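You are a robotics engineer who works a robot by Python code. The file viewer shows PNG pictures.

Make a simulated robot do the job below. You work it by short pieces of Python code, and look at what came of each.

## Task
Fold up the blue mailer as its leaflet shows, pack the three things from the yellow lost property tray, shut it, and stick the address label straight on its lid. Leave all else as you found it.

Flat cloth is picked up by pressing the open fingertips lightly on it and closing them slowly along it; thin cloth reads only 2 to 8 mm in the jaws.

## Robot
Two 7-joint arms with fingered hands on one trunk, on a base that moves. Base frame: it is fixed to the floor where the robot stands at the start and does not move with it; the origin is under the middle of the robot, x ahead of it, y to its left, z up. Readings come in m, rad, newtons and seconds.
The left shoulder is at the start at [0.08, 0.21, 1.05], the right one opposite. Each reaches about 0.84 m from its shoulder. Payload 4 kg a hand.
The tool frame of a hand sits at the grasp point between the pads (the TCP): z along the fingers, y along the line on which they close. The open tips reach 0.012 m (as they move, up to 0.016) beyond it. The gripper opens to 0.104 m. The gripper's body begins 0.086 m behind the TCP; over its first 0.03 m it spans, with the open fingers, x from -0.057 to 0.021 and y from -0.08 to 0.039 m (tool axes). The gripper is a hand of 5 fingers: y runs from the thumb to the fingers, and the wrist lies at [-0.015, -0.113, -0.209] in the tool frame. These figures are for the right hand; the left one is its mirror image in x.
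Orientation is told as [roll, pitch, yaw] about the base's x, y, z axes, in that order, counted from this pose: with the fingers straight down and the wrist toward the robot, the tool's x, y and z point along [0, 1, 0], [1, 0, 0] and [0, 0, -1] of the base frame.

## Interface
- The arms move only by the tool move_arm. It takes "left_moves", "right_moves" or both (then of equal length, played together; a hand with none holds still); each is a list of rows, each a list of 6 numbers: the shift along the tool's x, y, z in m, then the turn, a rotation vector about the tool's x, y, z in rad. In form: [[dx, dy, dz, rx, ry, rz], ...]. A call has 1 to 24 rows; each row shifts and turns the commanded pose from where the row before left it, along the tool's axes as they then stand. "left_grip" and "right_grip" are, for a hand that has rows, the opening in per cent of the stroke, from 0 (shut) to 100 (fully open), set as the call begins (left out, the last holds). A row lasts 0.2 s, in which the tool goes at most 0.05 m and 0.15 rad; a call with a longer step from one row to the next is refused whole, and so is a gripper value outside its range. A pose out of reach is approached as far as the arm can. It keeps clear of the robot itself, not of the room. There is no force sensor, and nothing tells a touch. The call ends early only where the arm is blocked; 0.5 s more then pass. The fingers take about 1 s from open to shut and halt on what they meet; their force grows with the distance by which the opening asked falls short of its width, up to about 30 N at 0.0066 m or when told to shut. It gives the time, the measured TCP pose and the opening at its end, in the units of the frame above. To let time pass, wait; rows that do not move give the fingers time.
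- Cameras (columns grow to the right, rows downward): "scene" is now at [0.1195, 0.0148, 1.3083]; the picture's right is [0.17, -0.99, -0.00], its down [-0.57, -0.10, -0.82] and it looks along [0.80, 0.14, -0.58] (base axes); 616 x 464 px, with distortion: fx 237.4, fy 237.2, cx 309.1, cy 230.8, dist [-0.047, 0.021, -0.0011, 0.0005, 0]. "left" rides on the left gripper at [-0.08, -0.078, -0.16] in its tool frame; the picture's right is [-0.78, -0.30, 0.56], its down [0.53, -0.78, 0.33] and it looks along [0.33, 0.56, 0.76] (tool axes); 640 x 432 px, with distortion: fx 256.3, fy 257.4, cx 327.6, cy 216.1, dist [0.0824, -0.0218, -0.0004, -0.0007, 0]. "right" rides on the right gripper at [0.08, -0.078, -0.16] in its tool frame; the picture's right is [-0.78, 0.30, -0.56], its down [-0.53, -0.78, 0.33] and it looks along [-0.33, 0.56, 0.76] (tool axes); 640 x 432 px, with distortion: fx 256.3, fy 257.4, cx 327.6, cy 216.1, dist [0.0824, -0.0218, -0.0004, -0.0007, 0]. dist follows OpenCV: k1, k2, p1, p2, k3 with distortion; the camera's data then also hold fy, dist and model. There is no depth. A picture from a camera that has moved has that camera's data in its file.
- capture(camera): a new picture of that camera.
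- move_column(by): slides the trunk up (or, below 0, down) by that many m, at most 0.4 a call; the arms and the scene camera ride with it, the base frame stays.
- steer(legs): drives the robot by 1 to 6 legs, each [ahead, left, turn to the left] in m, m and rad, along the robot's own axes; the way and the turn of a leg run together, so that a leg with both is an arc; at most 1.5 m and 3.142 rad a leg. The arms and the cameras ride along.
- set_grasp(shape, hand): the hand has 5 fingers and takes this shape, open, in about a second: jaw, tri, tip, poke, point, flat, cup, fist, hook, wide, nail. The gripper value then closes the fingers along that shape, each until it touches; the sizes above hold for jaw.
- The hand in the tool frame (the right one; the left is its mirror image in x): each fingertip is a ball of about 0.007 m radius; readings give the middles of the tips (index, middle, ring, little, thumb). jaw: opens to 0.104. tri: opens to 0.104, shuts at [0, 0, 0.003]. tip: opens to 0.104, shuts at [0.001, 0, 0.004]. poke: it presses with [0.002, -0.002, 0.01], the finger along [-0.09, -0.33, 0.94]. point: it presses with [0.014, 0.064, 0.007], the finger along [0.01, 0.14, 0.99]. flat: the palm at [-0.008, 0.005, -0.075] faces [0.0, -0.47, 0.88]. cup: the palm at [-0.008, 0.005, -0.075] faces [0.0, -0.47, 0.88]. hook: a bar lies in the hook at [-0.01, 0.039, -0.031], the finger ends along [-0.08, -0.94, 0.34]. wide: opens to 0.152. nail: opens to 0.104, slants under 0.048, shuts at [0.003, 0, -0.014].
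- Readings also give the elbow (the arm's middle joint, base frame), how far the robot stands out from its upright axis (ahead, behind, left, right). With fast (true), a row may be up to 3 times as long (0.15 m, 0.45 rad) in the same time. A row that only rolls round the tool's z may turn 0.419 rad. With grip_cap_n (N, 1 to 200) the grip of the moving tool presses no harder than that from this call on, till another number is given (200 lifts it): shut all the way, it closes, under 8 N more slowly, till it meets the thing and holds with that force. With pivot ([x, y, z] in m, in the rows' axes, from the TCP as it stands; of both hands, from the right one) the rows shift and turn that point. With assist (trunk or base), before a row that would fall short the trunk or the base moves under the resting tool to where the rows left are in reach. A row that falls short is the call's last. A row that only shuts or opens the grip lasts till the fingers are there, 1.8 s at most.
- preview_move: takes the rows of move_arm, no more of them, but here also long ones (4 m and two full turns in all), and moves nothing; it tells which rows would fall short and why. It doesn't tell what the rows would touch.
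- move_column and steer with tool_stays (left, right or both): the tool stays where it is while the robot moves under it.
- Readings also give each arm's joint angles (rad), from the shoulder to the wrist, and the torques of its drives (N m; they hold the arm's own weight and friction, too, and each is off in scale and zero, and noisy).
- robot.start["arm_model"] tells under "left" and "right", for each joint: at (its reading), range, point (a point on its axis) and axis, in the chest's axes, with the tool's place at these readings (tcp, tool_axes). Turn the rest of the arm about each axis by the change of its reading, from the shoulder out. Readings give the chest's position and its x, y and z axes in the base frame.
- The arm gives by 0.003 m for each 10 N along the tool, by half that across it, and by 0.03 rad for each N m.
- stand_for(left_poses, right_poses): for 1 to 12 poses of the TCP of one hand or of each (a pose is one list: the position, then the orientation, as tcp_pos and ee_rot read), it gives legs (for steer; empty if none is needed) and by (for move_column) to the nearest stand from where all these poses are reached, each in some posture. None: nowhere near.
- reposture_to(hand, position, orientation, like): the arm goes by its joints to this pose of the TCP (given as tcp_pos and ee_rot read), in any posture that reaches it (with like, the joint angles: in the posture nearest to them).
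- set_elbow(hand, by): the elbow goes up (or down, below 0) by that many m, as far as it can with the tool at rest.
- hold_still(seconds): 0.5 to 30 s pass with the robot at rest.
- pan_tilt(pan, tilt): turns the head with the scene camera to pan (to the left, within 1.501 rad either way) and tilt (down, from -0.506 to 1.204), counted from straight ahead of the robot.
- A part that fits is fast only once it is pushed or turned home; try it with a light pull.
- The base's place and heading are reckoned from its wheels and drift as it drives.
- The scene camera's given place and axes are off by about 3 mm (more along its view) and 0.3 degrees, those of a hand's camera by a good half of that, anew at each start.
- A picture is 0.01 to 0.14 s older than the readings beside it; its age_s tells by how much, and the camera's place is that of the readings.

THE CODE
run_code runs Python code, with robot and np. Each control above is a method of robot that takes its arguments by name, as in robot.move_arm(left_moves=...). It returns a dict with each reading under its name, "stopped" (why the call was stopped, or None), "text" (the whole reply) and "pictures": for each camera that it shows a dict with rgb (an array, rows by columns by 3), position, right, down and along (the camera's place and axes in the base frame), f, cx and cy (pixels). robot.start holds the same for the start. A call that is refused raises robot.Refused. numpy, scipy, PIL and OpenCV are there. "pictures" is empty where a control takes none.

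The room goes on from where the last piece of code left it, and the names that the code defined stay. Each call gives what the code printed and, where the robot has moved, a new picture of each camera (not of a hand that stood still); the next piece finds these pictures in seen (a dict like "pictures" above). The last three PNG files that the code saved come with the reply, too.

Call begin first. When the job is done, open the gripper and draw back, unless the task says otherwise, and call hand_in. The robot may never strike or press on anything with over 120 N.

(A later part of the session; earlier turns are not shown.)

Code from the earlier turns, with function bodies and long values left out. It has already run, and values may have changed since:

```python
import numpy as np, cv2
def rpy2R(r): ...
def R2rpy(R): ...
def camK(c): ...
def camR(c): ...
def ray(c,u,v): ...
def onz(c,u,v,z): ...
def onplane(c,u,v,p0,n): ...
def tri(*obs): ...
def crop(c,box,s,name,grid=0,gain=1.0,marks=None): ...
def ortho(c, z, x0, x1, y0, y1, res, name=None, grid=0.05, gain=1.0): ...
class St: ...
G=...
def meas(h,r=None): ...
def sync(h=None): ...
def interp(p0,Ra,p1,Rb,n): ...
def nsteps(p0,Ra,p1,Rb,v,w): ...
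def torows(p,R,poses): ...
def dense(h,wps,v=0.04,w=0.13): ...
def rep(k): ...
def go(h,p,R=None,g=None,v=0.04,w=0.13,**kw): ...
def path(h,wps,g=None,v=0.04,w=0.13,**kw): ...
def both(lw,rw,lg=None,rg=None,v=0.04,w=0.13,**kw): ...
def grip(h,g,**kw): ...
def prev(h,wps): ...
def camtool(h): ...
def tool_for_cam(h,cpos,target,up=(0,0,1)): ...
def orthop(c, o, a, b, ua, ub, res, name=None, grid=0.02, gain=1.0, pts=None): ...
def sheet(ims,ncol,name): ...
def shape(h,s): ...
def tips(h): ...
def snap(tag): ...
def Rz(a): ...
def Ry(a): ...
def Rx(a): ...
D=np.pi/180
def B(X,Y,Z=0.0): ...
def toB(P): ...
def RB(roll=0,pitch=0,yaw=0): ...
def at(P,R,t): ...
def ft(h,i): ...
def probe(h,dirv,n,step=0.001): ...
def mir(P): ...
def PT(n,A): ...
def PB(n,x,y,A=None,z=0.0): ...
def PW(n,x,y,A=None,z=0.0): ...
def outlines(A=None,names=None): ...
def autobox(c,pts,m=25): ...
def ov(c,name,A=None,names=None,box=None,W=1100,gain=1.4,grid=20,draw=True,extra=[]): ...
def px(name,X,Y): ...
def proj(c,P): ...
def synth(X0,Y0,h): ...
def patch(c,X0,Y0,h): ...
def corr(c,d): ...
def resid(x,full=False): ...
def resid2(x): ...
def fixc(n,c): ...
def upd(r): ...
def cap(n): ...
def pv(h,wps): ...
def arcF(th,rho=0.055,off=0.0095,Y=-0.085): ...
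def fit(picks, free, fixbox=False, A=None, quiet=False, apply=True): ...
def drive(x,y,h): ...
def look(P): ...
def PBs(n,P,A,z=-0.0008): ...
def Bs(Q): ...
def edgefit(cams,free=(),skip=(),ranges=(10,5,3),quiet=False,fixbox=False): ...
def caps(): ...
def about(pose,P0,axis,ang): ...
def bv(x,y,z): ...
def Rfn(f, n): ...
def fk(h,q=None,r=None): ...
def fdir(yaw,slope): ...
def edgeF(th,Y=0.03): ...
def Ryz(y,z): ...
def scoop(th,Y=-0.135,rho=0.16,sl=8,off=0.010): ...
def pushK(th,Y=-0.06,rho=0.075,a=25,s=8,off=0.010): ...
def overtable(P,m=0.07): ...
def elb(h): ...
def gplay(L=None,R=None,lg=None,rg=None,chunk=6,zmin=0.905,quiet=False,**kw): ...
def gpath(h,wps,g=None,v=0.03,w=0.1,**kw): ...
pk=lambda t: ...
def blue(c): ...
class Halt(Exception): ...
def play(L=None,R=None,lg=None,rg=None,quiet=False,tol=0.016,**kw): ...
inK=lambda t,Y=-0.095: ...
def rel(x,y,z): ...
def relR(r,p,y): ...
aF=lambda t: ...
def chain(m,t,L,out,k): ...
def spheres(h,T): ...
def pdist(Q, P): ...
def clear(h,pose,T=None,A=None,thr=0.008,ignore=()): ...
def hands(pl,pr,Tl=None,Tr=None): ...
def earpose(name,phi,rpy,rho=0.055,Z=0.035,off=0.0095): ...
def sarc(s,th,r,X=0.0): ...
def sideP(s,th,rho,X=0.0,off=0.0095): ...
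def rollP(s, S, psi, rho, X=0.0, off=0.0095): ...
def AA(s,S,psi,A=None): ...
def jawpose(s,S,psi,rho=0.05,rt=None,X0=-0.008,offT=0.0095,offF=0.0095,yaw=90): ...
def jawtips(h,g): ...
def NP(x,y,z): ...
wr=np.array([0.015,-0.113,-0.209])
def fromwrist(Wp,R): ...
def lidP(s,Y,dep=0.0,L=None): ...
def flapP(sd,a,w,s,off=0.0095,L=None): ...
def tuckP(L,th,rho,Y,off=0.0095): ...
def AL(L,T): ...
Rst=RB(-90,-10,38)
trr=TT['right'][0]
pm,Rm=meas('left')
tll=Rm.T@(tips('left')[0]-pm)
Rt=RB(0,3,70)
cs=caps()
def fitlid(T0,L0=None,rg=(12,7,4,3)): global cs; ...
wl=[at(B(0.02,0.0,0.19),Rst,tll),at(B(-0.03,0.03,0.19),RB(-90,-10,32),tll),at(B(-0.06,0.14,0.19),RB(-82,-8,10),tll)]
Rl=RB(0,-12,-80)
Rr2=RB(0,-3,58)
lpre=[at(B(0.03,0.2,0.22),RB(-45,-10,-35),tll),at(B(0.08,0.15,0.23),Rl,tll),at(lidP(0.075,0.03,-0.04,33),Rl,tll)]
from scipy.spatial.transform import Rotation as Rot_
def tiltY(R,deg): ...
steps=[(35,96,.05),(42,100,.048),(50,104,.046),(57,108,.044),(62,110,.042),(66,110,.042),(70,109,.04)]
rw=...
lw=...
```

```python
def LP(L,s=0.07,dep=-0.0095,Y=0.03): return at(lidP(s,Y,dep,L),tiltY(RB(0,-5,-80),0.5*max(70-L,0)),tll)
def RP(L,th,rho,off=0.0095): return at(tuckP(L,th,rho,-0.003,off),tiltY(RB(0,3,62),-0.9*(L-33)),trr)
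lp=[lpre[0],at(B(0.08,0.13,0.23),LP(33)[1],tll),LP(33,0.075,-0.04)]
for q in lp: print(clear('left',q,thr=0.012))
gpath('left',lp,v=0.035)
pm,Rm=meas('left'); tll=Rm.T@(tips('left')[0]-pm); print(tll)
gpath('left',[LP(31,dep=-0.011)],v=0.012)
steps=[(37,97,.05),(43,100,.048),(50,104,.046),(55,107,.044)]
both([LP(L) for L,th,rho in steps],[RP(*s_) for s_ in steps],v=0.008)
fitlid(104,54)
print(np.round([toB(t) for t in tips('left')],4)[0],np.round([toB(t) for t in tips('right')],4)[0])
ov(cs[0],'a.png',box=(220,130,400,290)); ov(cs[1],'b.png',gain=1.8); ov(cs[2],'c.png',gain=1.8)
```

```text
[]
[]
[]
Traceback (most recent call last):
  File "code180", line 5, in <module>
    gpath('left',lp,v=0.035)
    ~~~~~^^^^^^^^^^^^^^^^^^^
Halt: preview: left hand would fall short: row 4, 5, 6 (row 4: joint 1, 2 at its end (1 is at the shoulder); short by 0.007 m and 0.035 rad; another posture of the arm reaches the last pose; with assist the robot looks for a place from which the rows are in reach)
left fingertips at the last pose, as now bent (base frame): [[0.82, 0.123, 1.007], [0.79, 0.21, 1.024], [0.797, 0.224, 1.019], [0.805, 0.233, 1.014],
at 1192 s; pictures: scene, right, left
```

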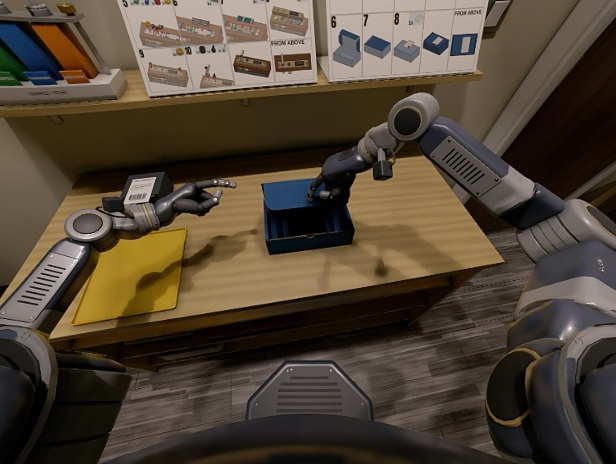

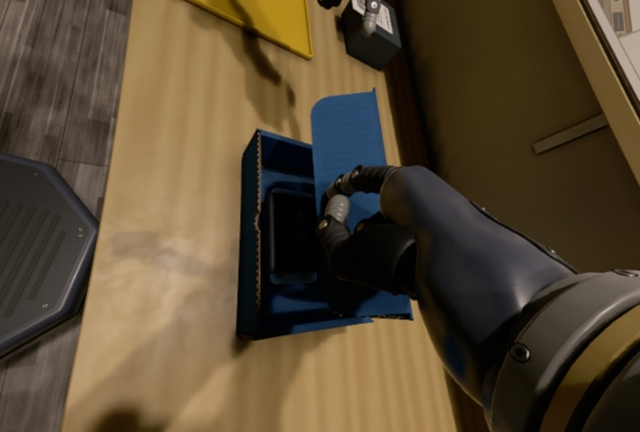

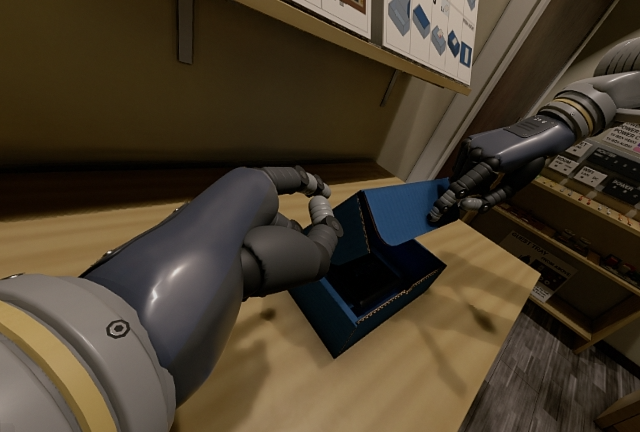

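```python
print(G.last['left_joint angles'],G.last['left_elbow']); rep('left')
Rc=G.cmd['left'][1]
for first in [at(B(0.09,0.17,0.22),Rc,tll),at(B(0.08,0.15,0.2),RB(-45,-10,-35),tll)]:
    print(clear('left',first,thr=0.012),str(pv('left',[first]+lp[1:]))[:200])
```

```text
[-1.588, -1.021, 1.573, 1.761, 2.147, -0.833, -0.117] [0.318, 0.3869, 0.9926]
left at [0.7202 0.1238 0.9688] rpy [-1.05  -0.219 -0.117] err [-0.0006 -0.0007 -0.0005] rot err 0.006 gap 0.0962
[] left hand would fall short: row 1, 2, 3 (row 1: joint 1, 2 at its end (1 is at the shoulder); short by 0.02 m and 0.0 rad; another posture of the arm reaches the last pose; with assist the robot looks
[] left hand would fall short: row 1, 2, 3 (row 1: joint 1, 2 at its end (1 is at the shoulder); short by 0.048 m and 0.192 rad; another posture of the arm reaches the last pose; with assist the robot lo
at 1192 s; pictures: scene
```

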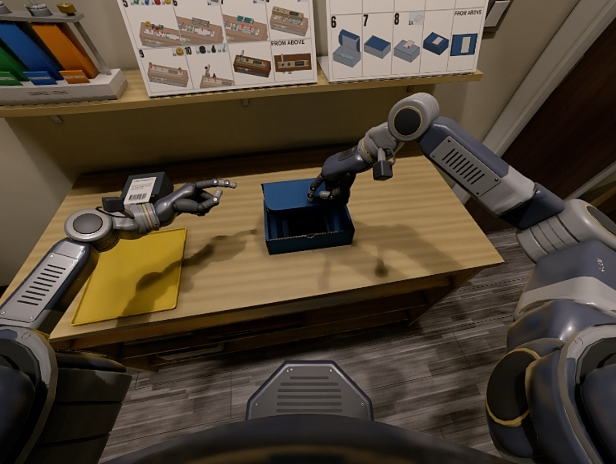

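```python
Rc=G.cmd['left'][1]
q=(np.array([0.66,0.36,1.0]),rpy2R([-0.9,-0.2,0.1]))
print(pv('left',[q]))
path('left',[q],v=0.04)
j=G.last['left_joint angles']; print(j,G.last['left_elbow'])
like=[1.3,0.9,-1.3,j[3],j[4],j[5],j[6]]
try:
    r=robot.reposture_to(hand='left',position=[0.72,0.33,1.02],orientation=[-0.9,-0.2,0.1],like=like); upd(r)
    G.cmd['left']=meas('left'); print(r['stopped'])
except robot.Refused as e: print('refused',e)
print(G.last['left_joint angles'],G.last['left_elbow']); rep('left'); rep('right')
```

```text
every row is in reach
left at [0.6611 0.3586 0.9997] rpy [-0.899 -0.197  0.095] err [ 0.0011 -0.0014 -0.0003] rot err 0.006 gap 0.0962
[-1.374, -1.011, 2.059, 1.45, 2.016, -1.408, -0.161] [0.2714, 0.3707, 0.9829]
refused it found no way there; nothing moved
[-1.374, -1.011, 2.059, 1.45, 2.016, -1.408, -0.161] [0.2714, 0.3707, 0.9829]
left at [0.6611 0.3586 0.9997] rpy [-0.899 -0.197  0.095] err [ 0.0011 -0.0014 -0.0003] rot err 0.006 gap 0.0962
right at [ 0.7628 -0.1341  0.9668] rpy [0.006 0.044 1.261] err [-0.0018  0.0022  0.0018] rot err 0.014 gap 0.0
at 1195 s; pictures: scene, right, left
```

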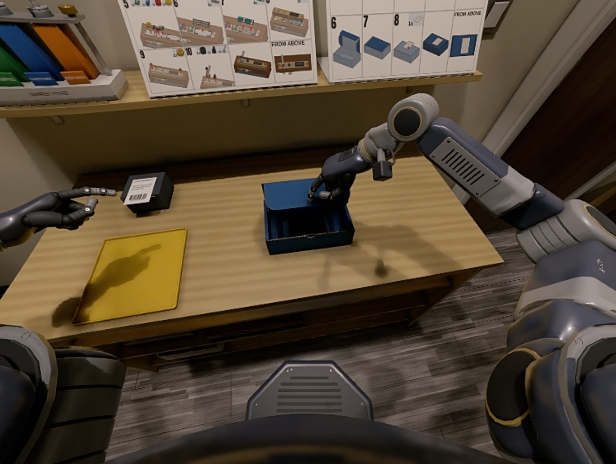

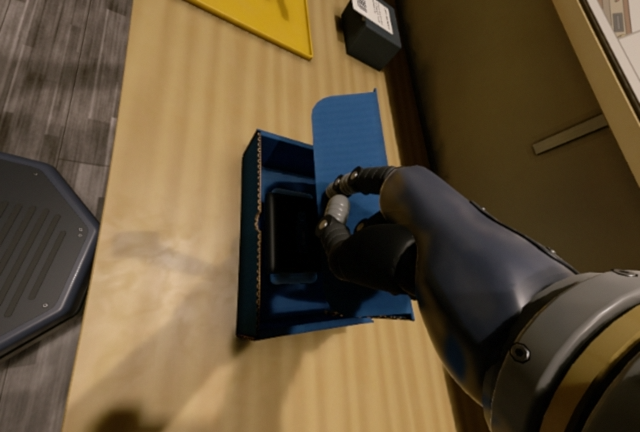

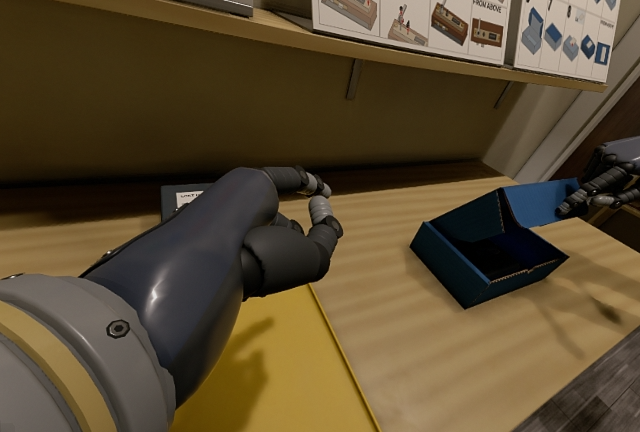

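```python
def Raz(az):
    best=None
    for y_ in np.arange(-1,2.2,0.02):
        R=rpy2R([-1.3,-0.15,y_]); v=-R@wr
        e=abs(np.arctan2(v[1],v[0])-az*D)
        if best is None or e<best[0]: best=(e,R,y_,v)
    return best[1]
q1=fromwrist([0.53,0.22,1.0],Raz(28)); print(q1[0],pv('left',[q1]))
path('left',[q1],v=0.04)
print(G.last['left_joint angles'],G.last['left_elbow'])
r=robot.set_elbow(hand='left',by=-0.2); upd(r); print(G.last['left_joint angles'],G.last['left_elbow'])
```

```text
[0.7389 0.3315 0.9759] every row is in reach
left at [0.7383 0.3296 0.9752] rpy [-1.296 -0.152  1.538] err [-0.0006 -0.0019 -0.0007] rot err 0.005 gap 0.0962
[-0.175, -0.155, 0.52, 2.136, -0.478, -0.637, 1.794] [0.2759, 0.1354, 0.8592]
[-0.175, -0.155, 0.52, 2.136, -0.478, -0.637, 1.794] [0.2759, 0.1354, 0.8592]
at 1199 s; pictures: scene, right, left
```

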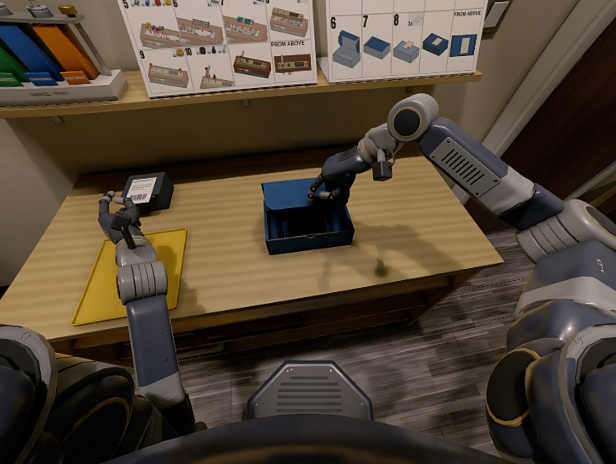

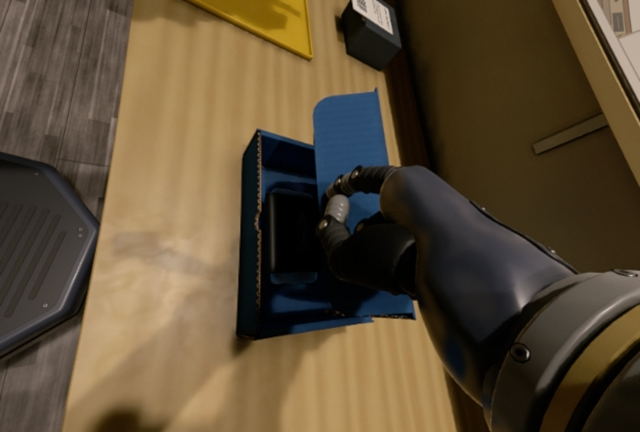

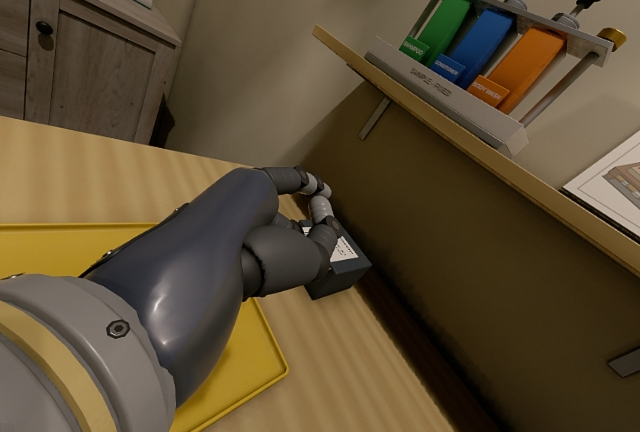

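```python
q2=fromwrist([0.62,0.22,1.04],Raz(28)); print(q2[0],pv('left',[q2]))
path('left',[q2],v=0.03)
print(G.last['left_joint angles'],G.last['left_elbow'])
q3=fromwrist([0.62,0.25,1.05],Raz(0))
lp=[q3,at(B(0.06,0.2,0.24),RB(-45,-10,-35),tll),at(B(0.08,0.13,0.23),LP(33)[1],tll),LP(33,0.075,-0.04)]
print(pv('left',lp))
```

```text
[0.8289 0.3315 1.0159] every row is in reach
left at [0.8294 0.3291 1.0135] rpy [-1.294 -0.151  1.537] err [ 0.0005 -0.0024 -0.0024] rot err 0.006 gap 0.0962
[-0.173, 0.267, 0.508, 1.929, -0.485, -0.74, 1.56] [0.4004, 0.1121, 0.8585]
every row is in reach
at 1200 s; pictures: scene, left
```

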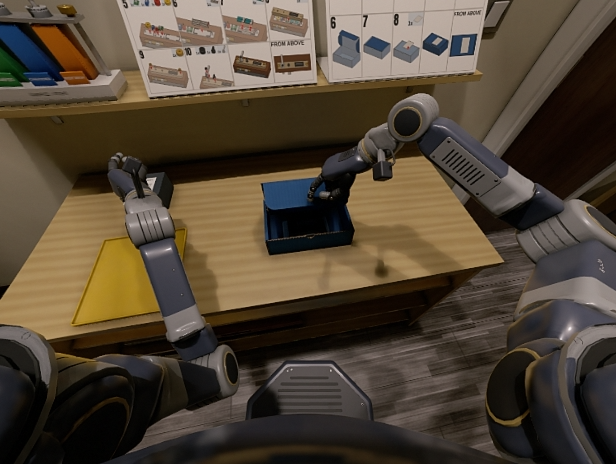

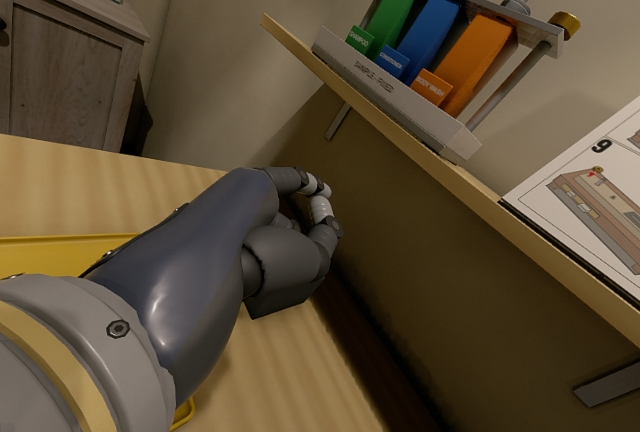

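```python
q3=fromwrist([0.60,0.22,1.06],Raz(-5))
path('left',[q3],v=0.035); print(G.last['left_joint angles'],G.last['left_elbow'])
q4=at(B(0.03,0.17,0.26),RB(-50,-5,-20),tll)
print(clear('left',q4,thr=0.02),pv('left',[q4]))
path('left',[q4],v=0.035); print(G.last['left_joint angles'],G.last['left_elbow'])
```

```text
left at [0.8351 0.1972 1.0362] rpy [-1.292 -0.152  0.96 ] err [-0.0008 -0.0016  0.0003] rot err 0.008 gap 0.0962
[-0.03, 0.248, 0.363, 2.03, 0.34, -0.873, 0.932] [0.3961, 0.1289, 0.856]
[] every row is in reach
left at [0.7536 0.13   1.0268] rpy [-0.874 -0.087 -0.182] err [ 0.0003 -0.0012  0.0005] rot err 0.006 gap 0.0962
[0.374, 0.705, 0.175, 1.691, 1.079, -1.922, 0.209] [0.5103, 0.1991, 0.9101]
at 1204 s; pictures: scene, left
```

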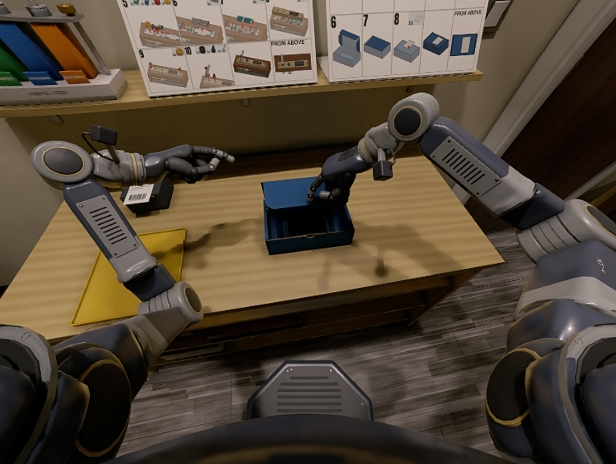

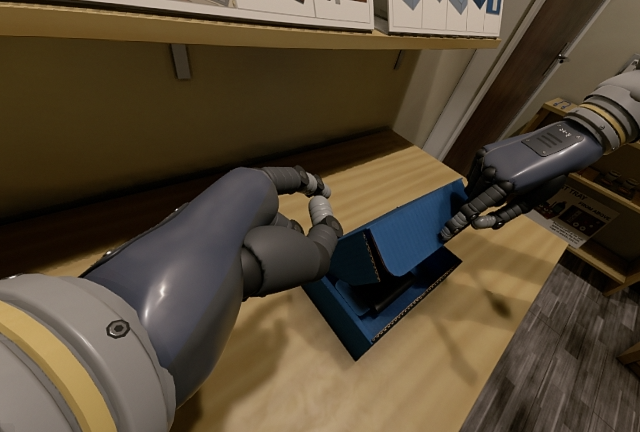

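```python
q5=fromwrist([0.58,0.16,1.19],rpy2R([-0.8,-0.3,0.1])); print(q5[0],clear('left',q5,thr=0.03),hands(q5,G.cmd['right']),pv('left',[q5]))
path('left',[q5],v=0.035); print(G.last['left_joint angles'],G.last['left_elbow'])
r=robot.set_elbow(hand='left',by=0.06); upd(r); print(G.last['left_joint angles'],G.last['left_elbow'])
```

```text
[0.7431 0.0152 1.0946] [] indextip/palm 111 every row is in reach
left at [0.745  0.0117 1.0929] rpy [-0.8   -0.302  0.106] err [ 0.0019 -0.0035 -0.0017] rot err 0.006 gap 0.0962
[0.126, 0.642, -0.065, 2.187, 0.623, -1.655, 0.66] [0.5025, 0.1589, 0.8998]
[0.841, 0.913, -0.885, 2.185, 0.88, -1.267, 1.068] [0.4757, 0.3212, 0.9602]
at 1207 s; pictures: scene, right, left
```

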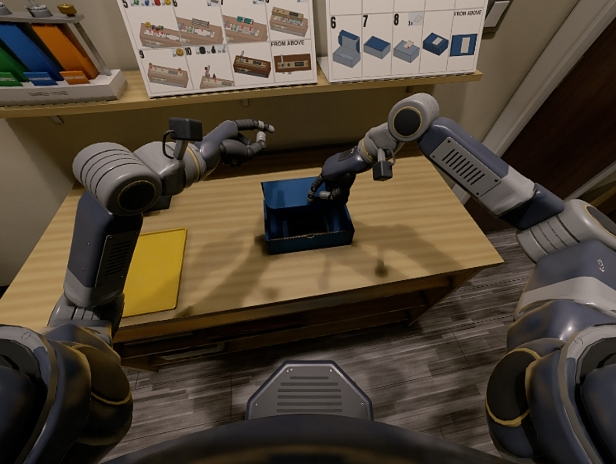

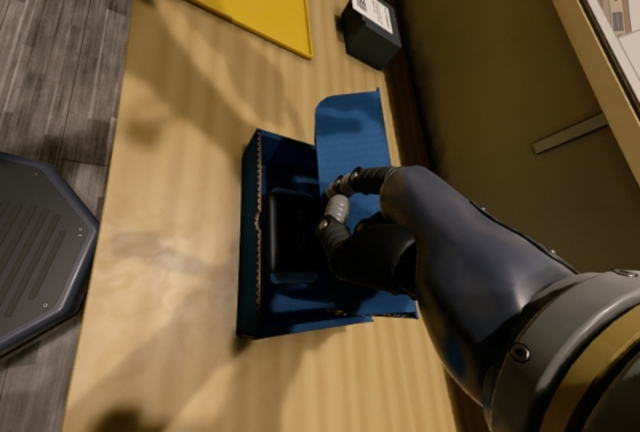

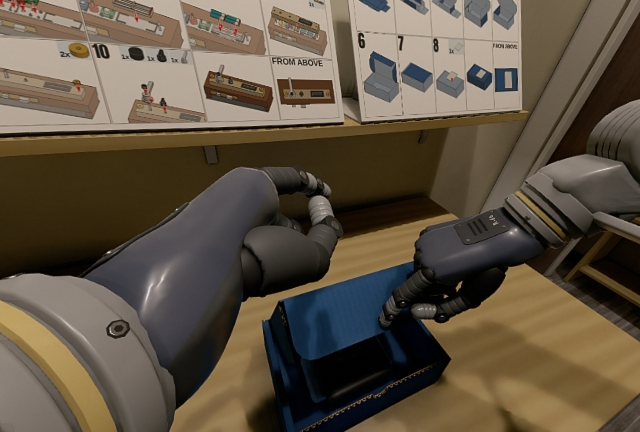

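```python
fitlid(94,30)
L=G.A['lid']
print(np.round(toB(tips('right')[0]),4),toB(tuckP(L,G.A['T'],0.05,0)),toB(tuckP(L,G.A['T'],0.067,0)))
ov(cs[1],'b.png',gain=1.8,box=(250,230,470,420))
lp=[at(B(0.05,0.11,0.27),RB(-15,-10,-55),tll),at(B(0.08,0.06,0.22),LP(33)[1],tll),LP(L,0.075,-0.03)]
for q in lp: print(clear('left',q,thr=0.012),hands(q,G.cmd['right']))
print(pv('left',lp))
gpath('left',lp,v=0.045,w=0.14)
pm,Rm=meas('left'); tll=Rm.T@(tips('left')[0]-pm); print(tll)
gpath('left',[LP(L,dep=-0.009)],v=0.012)
fitlid(94)
print(np.round([toB(t) for t in tips('left')],4)[0],np.round([toB(t) for t in tips('right')],4)[0])
ov(cs[0],'a.png',box=(220,130,400,290)); ov(cs[1],'c.png',gain=1.8)
```

```text
box [ 0.8129 -0.0597  0.1793] {'lid': (30.2, 85), 'T': (94.5, 70)} n 425 med res 0.47
[-0.0453 -0.0028  0.1796] [-0.0406 -0.      0.1854] [-0.0548  0.      0.1761]
b.png box (250, 230, 470, 420) scale 4.632
[] indextip/index0 136
[] indextip/index1 120
[] indextip/indextip 106
every row is in reach
left at [0.8634 0.0449 0.928 ] rpy [-0.341 -0.019 -1.198] err [-0.0004 -0.0002 -0.0014] rot err 0.004 gap 0.0962
  elbow [0.6058, 0.2483, 1.0664]
[-0.0138  0.0628  0.0002]
left at [0.8487 0.0413 0.9144] rpy [-0.339 -0.019 -1.198] err [-0.0001 -0.001  -0.0019] rot err 0.005 gap 0.0962
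  elbow [0.5951, 0.2566, 1.0476]
box [ 0.8088 -0.06    0.1706] {'lid': (28.5, 88), 'T': (96.4, 66)} n 425 med res 0.57
[0.0563 0.029  0.137 ] [-0.04   -0.0007  0.1803]
a.png box (220, 130, 400, 290) scale 5.500
c.png box (285, 0, 547, 358) scale 2.458
at 1212 s; pictures: scene, left, b.png, a.png, c.png
```

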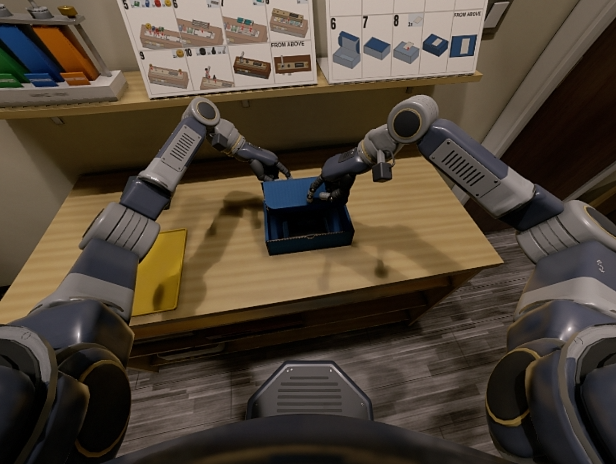

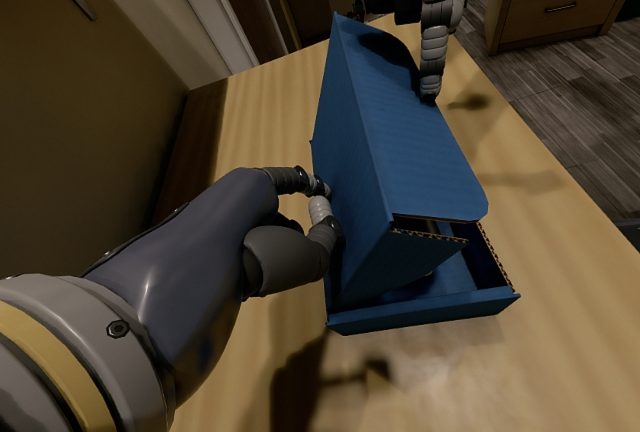

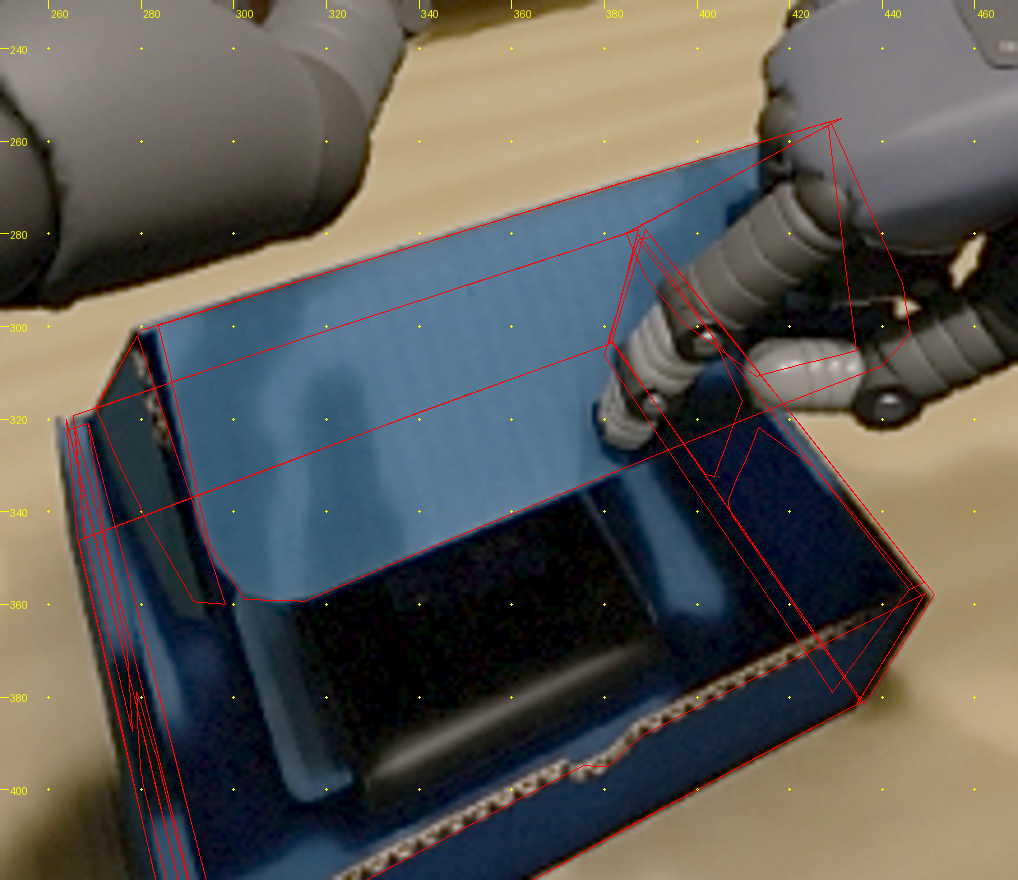

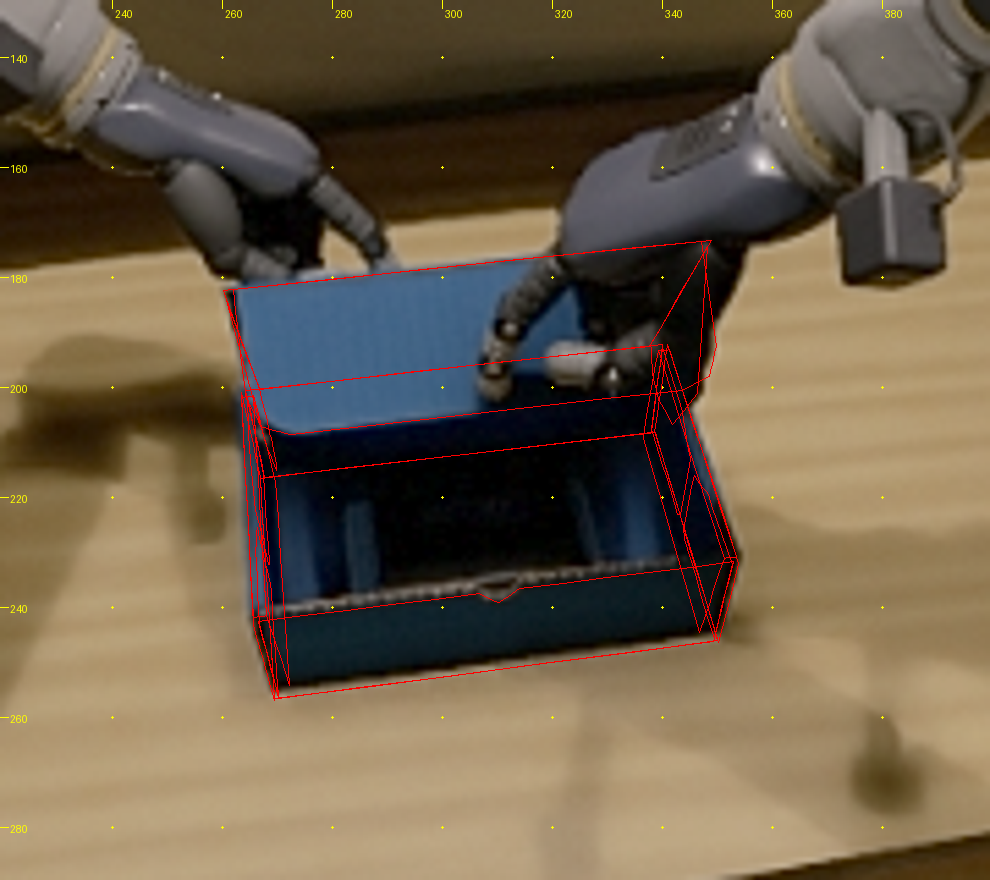

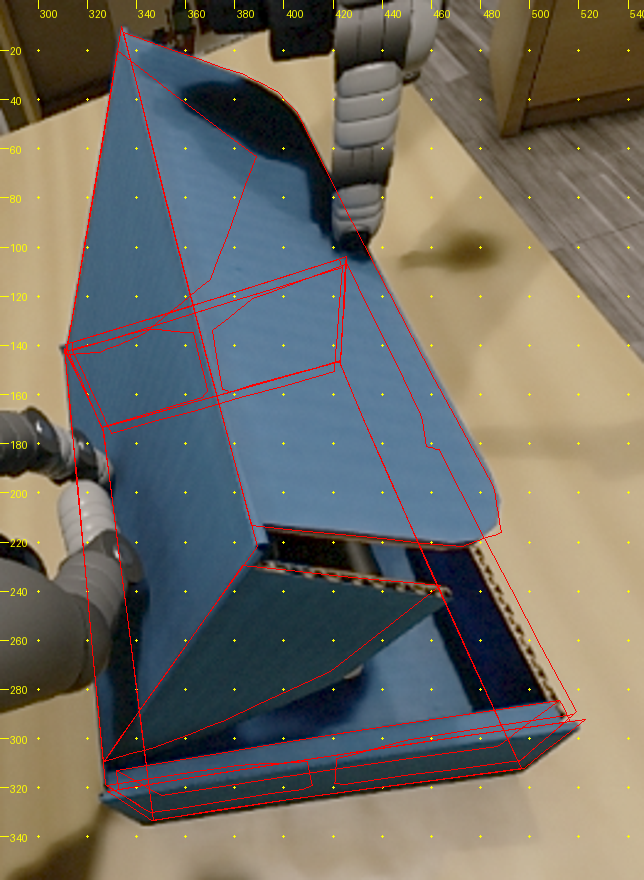

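```python
G.box=[0.8125,-0.0597,0.175]
steps=[(37,97,.046),(43,100,.043),(50,104,.042),(55,107,.042)]
both([LP(L,dep=-0.0085) for L,th,rho in steps],[RP(*s_) for s_ in steps],v=0.008)
fitlid(104,54)
print(np.round([toB(t) for t in tips('left')],4)[0],np.round([toB(t) for t in tips('right')],4)[0])
ov(cs[0],'a.png',box=(220,130,400,290)); ov(cs[1],'b.png',gain=1.8); ov(cs[2],'c.png',gain=1.8)
```

```text
left at [0.8255 0.0367 0.9005] rpy [-0.129 -0.069 -1.208] err [ 0.0006 -0.0013  0.0011] rot err 0.006 gap 0.0001
right at [ 0.7393 -0.1369  0.9067] rpy [-0.299 -0.116  1.275] err [-0.0035  0.0016 -0.0002] rot err 0.013 gap 0.0
box [ 0.8085 -0.0616  0.1619] {'lid': (50.0, 97), 'T': (106.5, 36)} n 381 med res 0.64
[0.0316 0.0303 0.1234] [-0.0649 -0.0003  0.1264]
a.png box (220, 130, 400, 290) scale 5.500
b.png box (276, 0, 538, 356) scale 2.472
c.png box (202, 54, 445, 366) scale 2.821
at 1214 s; pictures: scene, right, left, a.png, b.png, c.png
```

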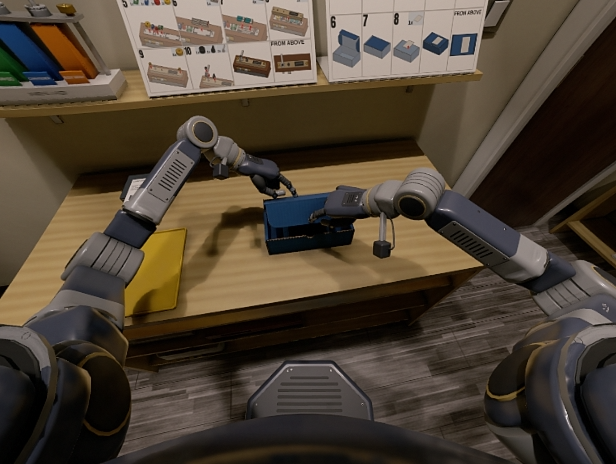

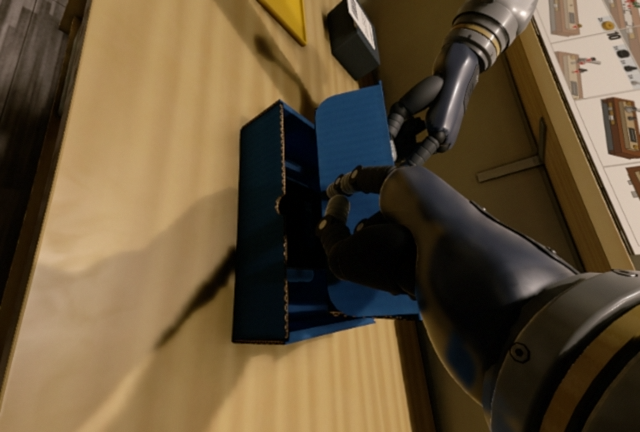

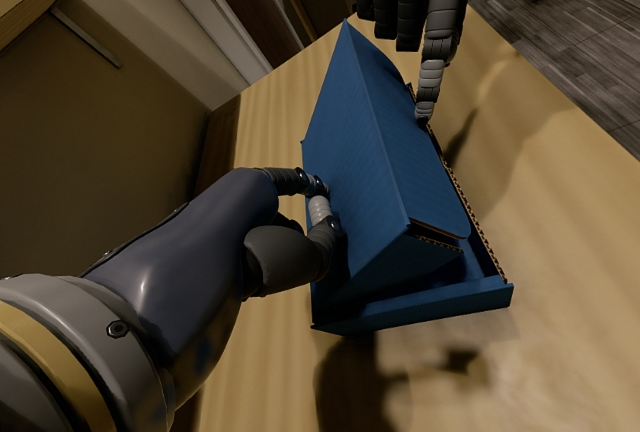

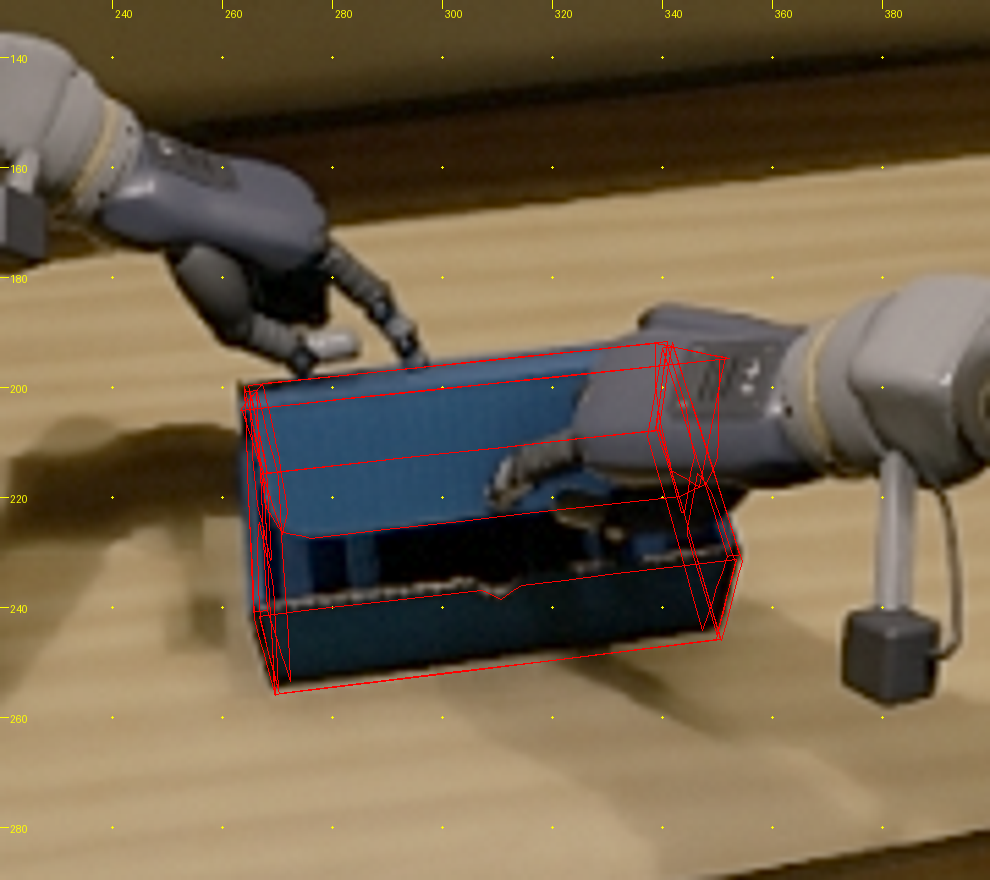

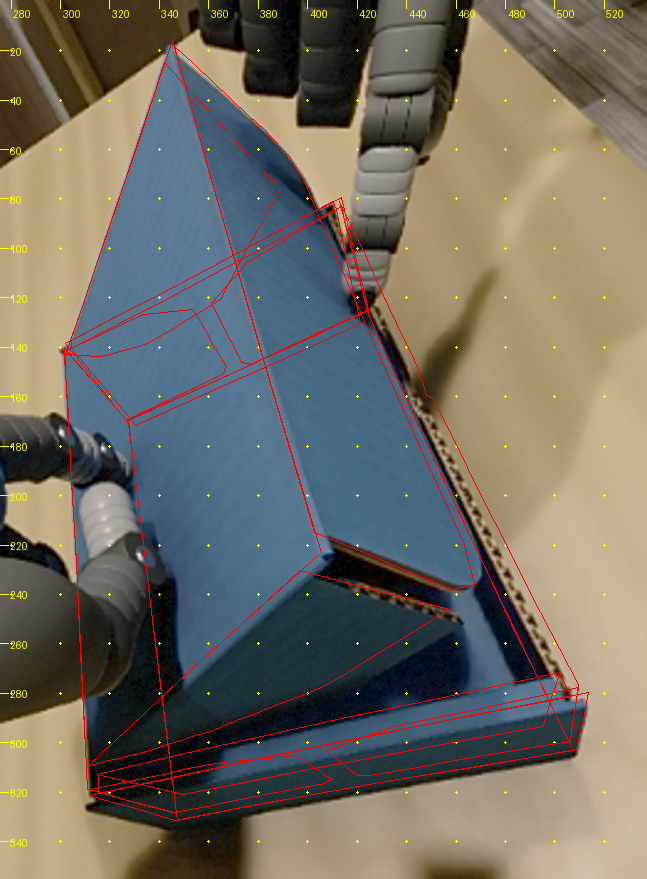

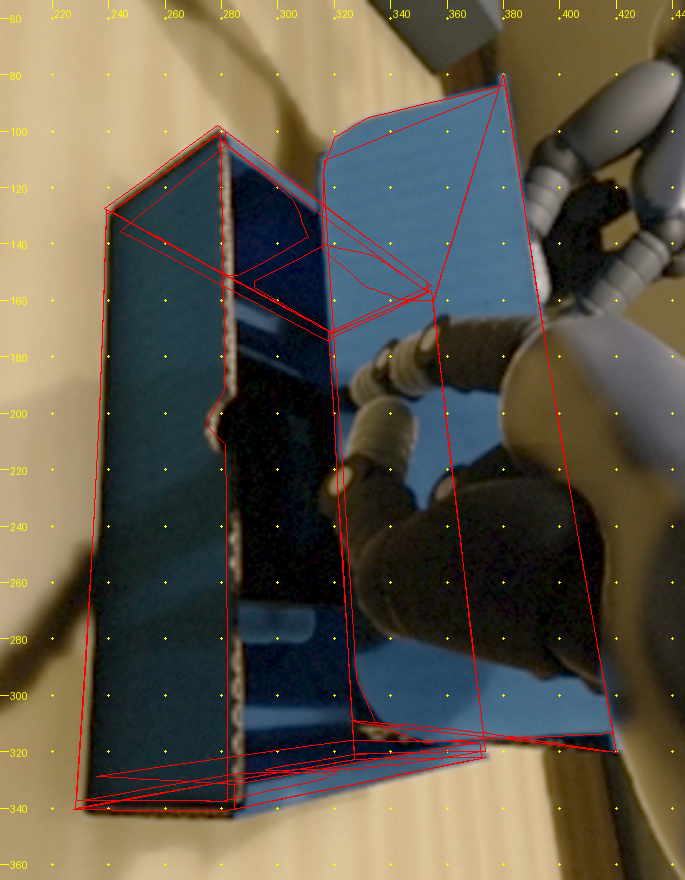

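```python
G.box=[0.812,-0.0600,0.170]
both([LP(59,dep=-0.0085),LP(64,dep=-0.0085)],[RP(56.5,108,.041),RP(58.5,109,.040)],v=0.006)
cs=caps(); G.A['lid']=59; G.A['T']=106
edgefit(cs,free=('lid','T'),skip=('eFL','eFR','eKR','eKL','base','F'),ranges=(8,5,3),fixbox=True)
print(np.round([toB(t) for t in tips('left')],4)[0],np.round([toB(t) for t in tips('right')],4)[0], 'tuck tip',toB(tuckP(G.A['lid'],G.A['T'],0.067,0,0.0025)))
ov(cs[0],'a.png',box=(240,170,380,270),draw=False); ov(cs[1],'b.png',gain=1.8,box=(340,60,540,330),draw=False); ov(cs[2],'c.png',gain=1.8)
```

```text
left at [0.8192 0.0333 0.8924] rpy [-0.055 -0.086 -1.215] err [ 0.0007 -0.0032  0.0015] rot err 0.011 gap 0.0959
right at [ 0.737  -0.137   0.8979] rpy [-0.355 -0.133  1.277] err [-0.004   0.0016 -0.0004] rot err 0.010 gap 0.0
box [ 0.812 -0.06   0.17 ] {'lid': (58.2, 80), 'T': (101.7, 24)} n 316 med res 0.81
[0.0218 0.0264 0.1168] [-0.0711 -0.0001  0.1181] tuck tip [-0.0738  0.      0.0943]
a.png box (240, 170, 380, 270) scale 7.857
b.png box (340, 60, 540, 330) scale 3.259
c.png box (207, 57, 428, 367) scale 2.839
at 1215 s; pictures: scene, right, left, a.png, b.png, c.png
```

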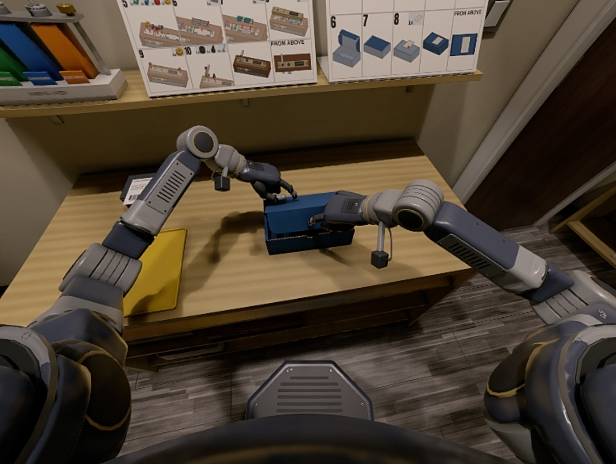

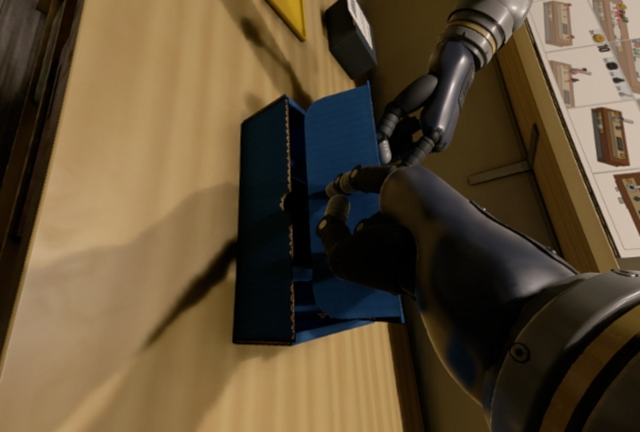

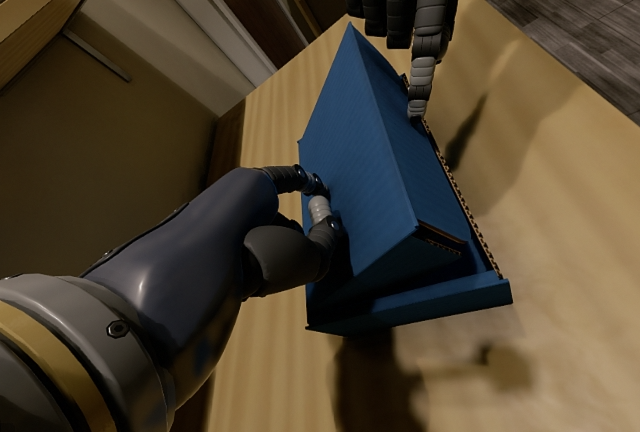

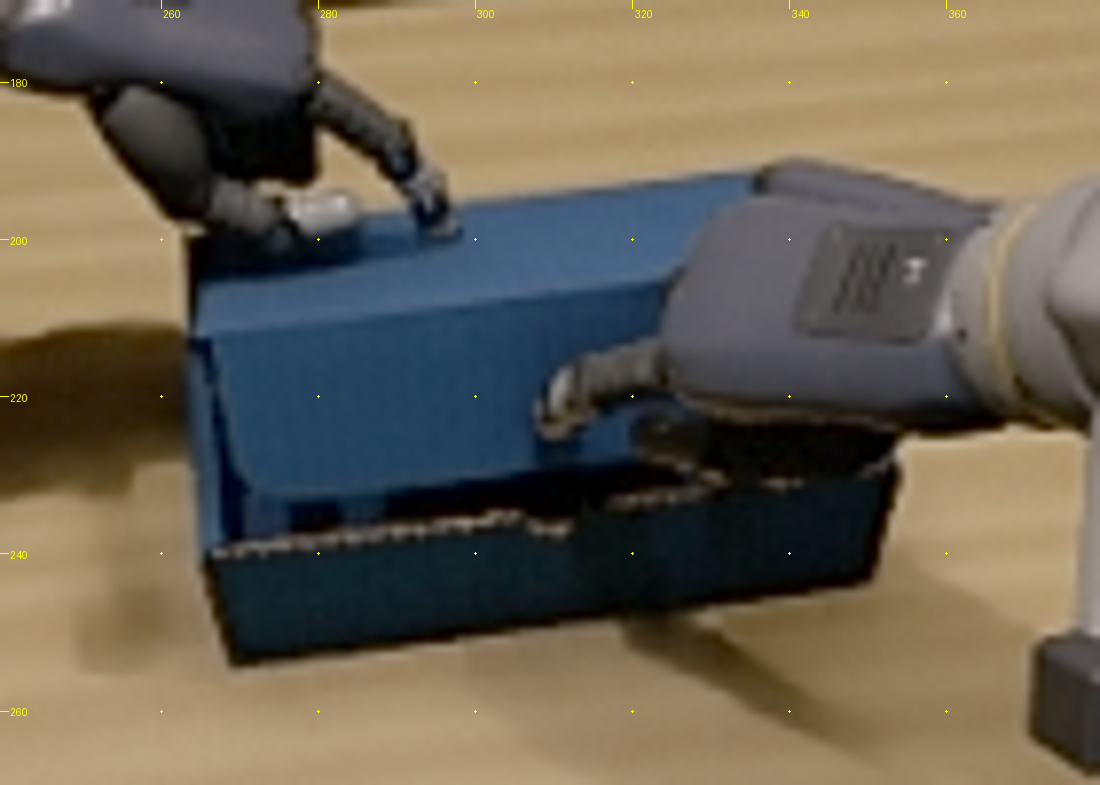

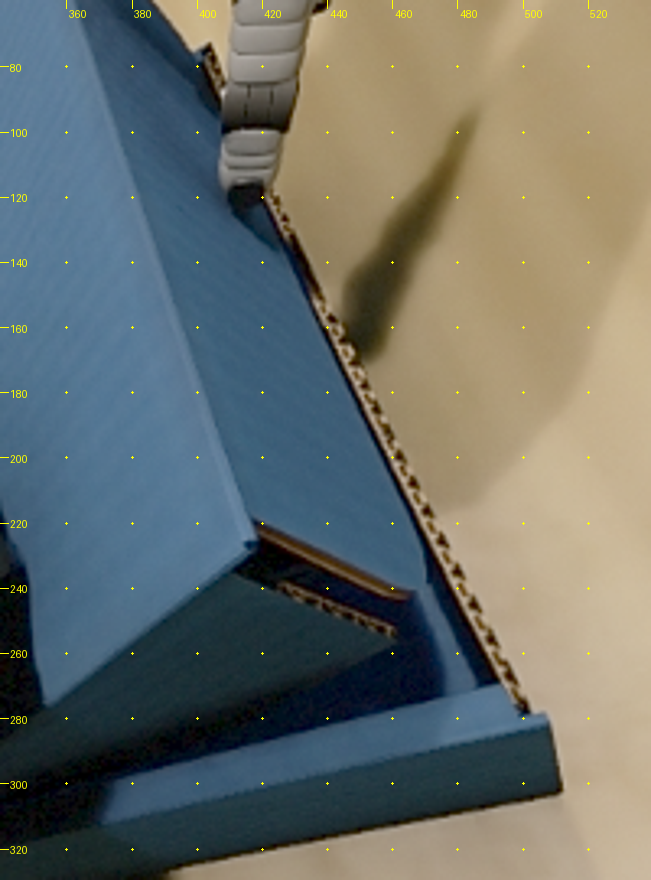

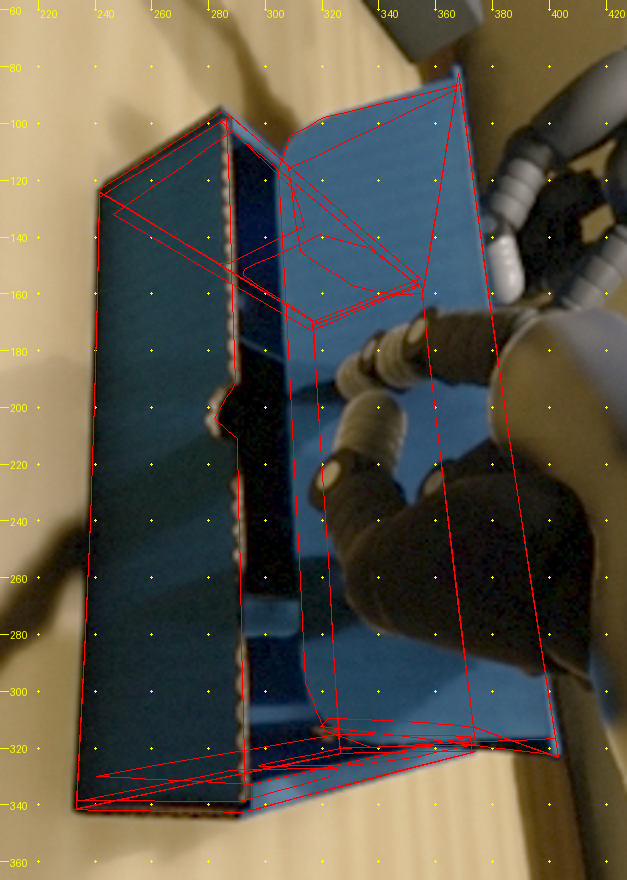

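```python
both([LP(64.5,dep=-0.0085),LP(69.5,dep=-0.0085)],[RP(59,114,.040),RP(64,114,.039)],v=0.006)
cs=caps(); G.A['lid']=64; G.A['T']=106
edgefit(cs,free=('lid','T'),skip=('eFL','eFR','eKR','eKL','base','F'),ranges=(8,5,3),fixbox=True)
print(np.round([toB(t) for t in tips('left')],4)[0],np.round([toB(t) for t in tips('right')],4)[0], 'tuck tip',toB(tuckP(G.A['lid'],G.A['T'],0.067,0,0.0025)))
ov(cs[0],'a.png',box=(240,170,380,270),draw=False); ov(cs[1],'b.png',gain=1.8,box=(340,60,540,330),draw=False); ov(cs[2],'c.png',gain=1.8)
```

```text
left at [0.8174 0.0344 0.8871] rpy [-0.002 -0.098 -1.216] err [ 0.0022 -0.0016  0.0018] rot err 0.015 gap 0.0
right at [ 0.7396 -0.1365  0.8838] rpy [-0.433 -0.173  1.299] err [-0.0015  0.0021  0.0012] rot err 0.020 gap 0.0
box [ 0.812 -0.06   0.17 ] {'lid': (63.5, 78), 'T': (106.9, 22)} n 314 med res 1.03
[0.0188 0.0271 0.1103] [-0.0697 -0.0017  0.1058] tuck tip [-0.0692 -0.      0.0785]
a.png box (240, 170, 380, 270) scale 7.857
b.png box (340, 60, 540, 330) scale 3.259
c.png box (209, 55, 426, 368) scale 2.812
at 1216 s; pictures: scene, right, left, a.png, b.png, c.png
```

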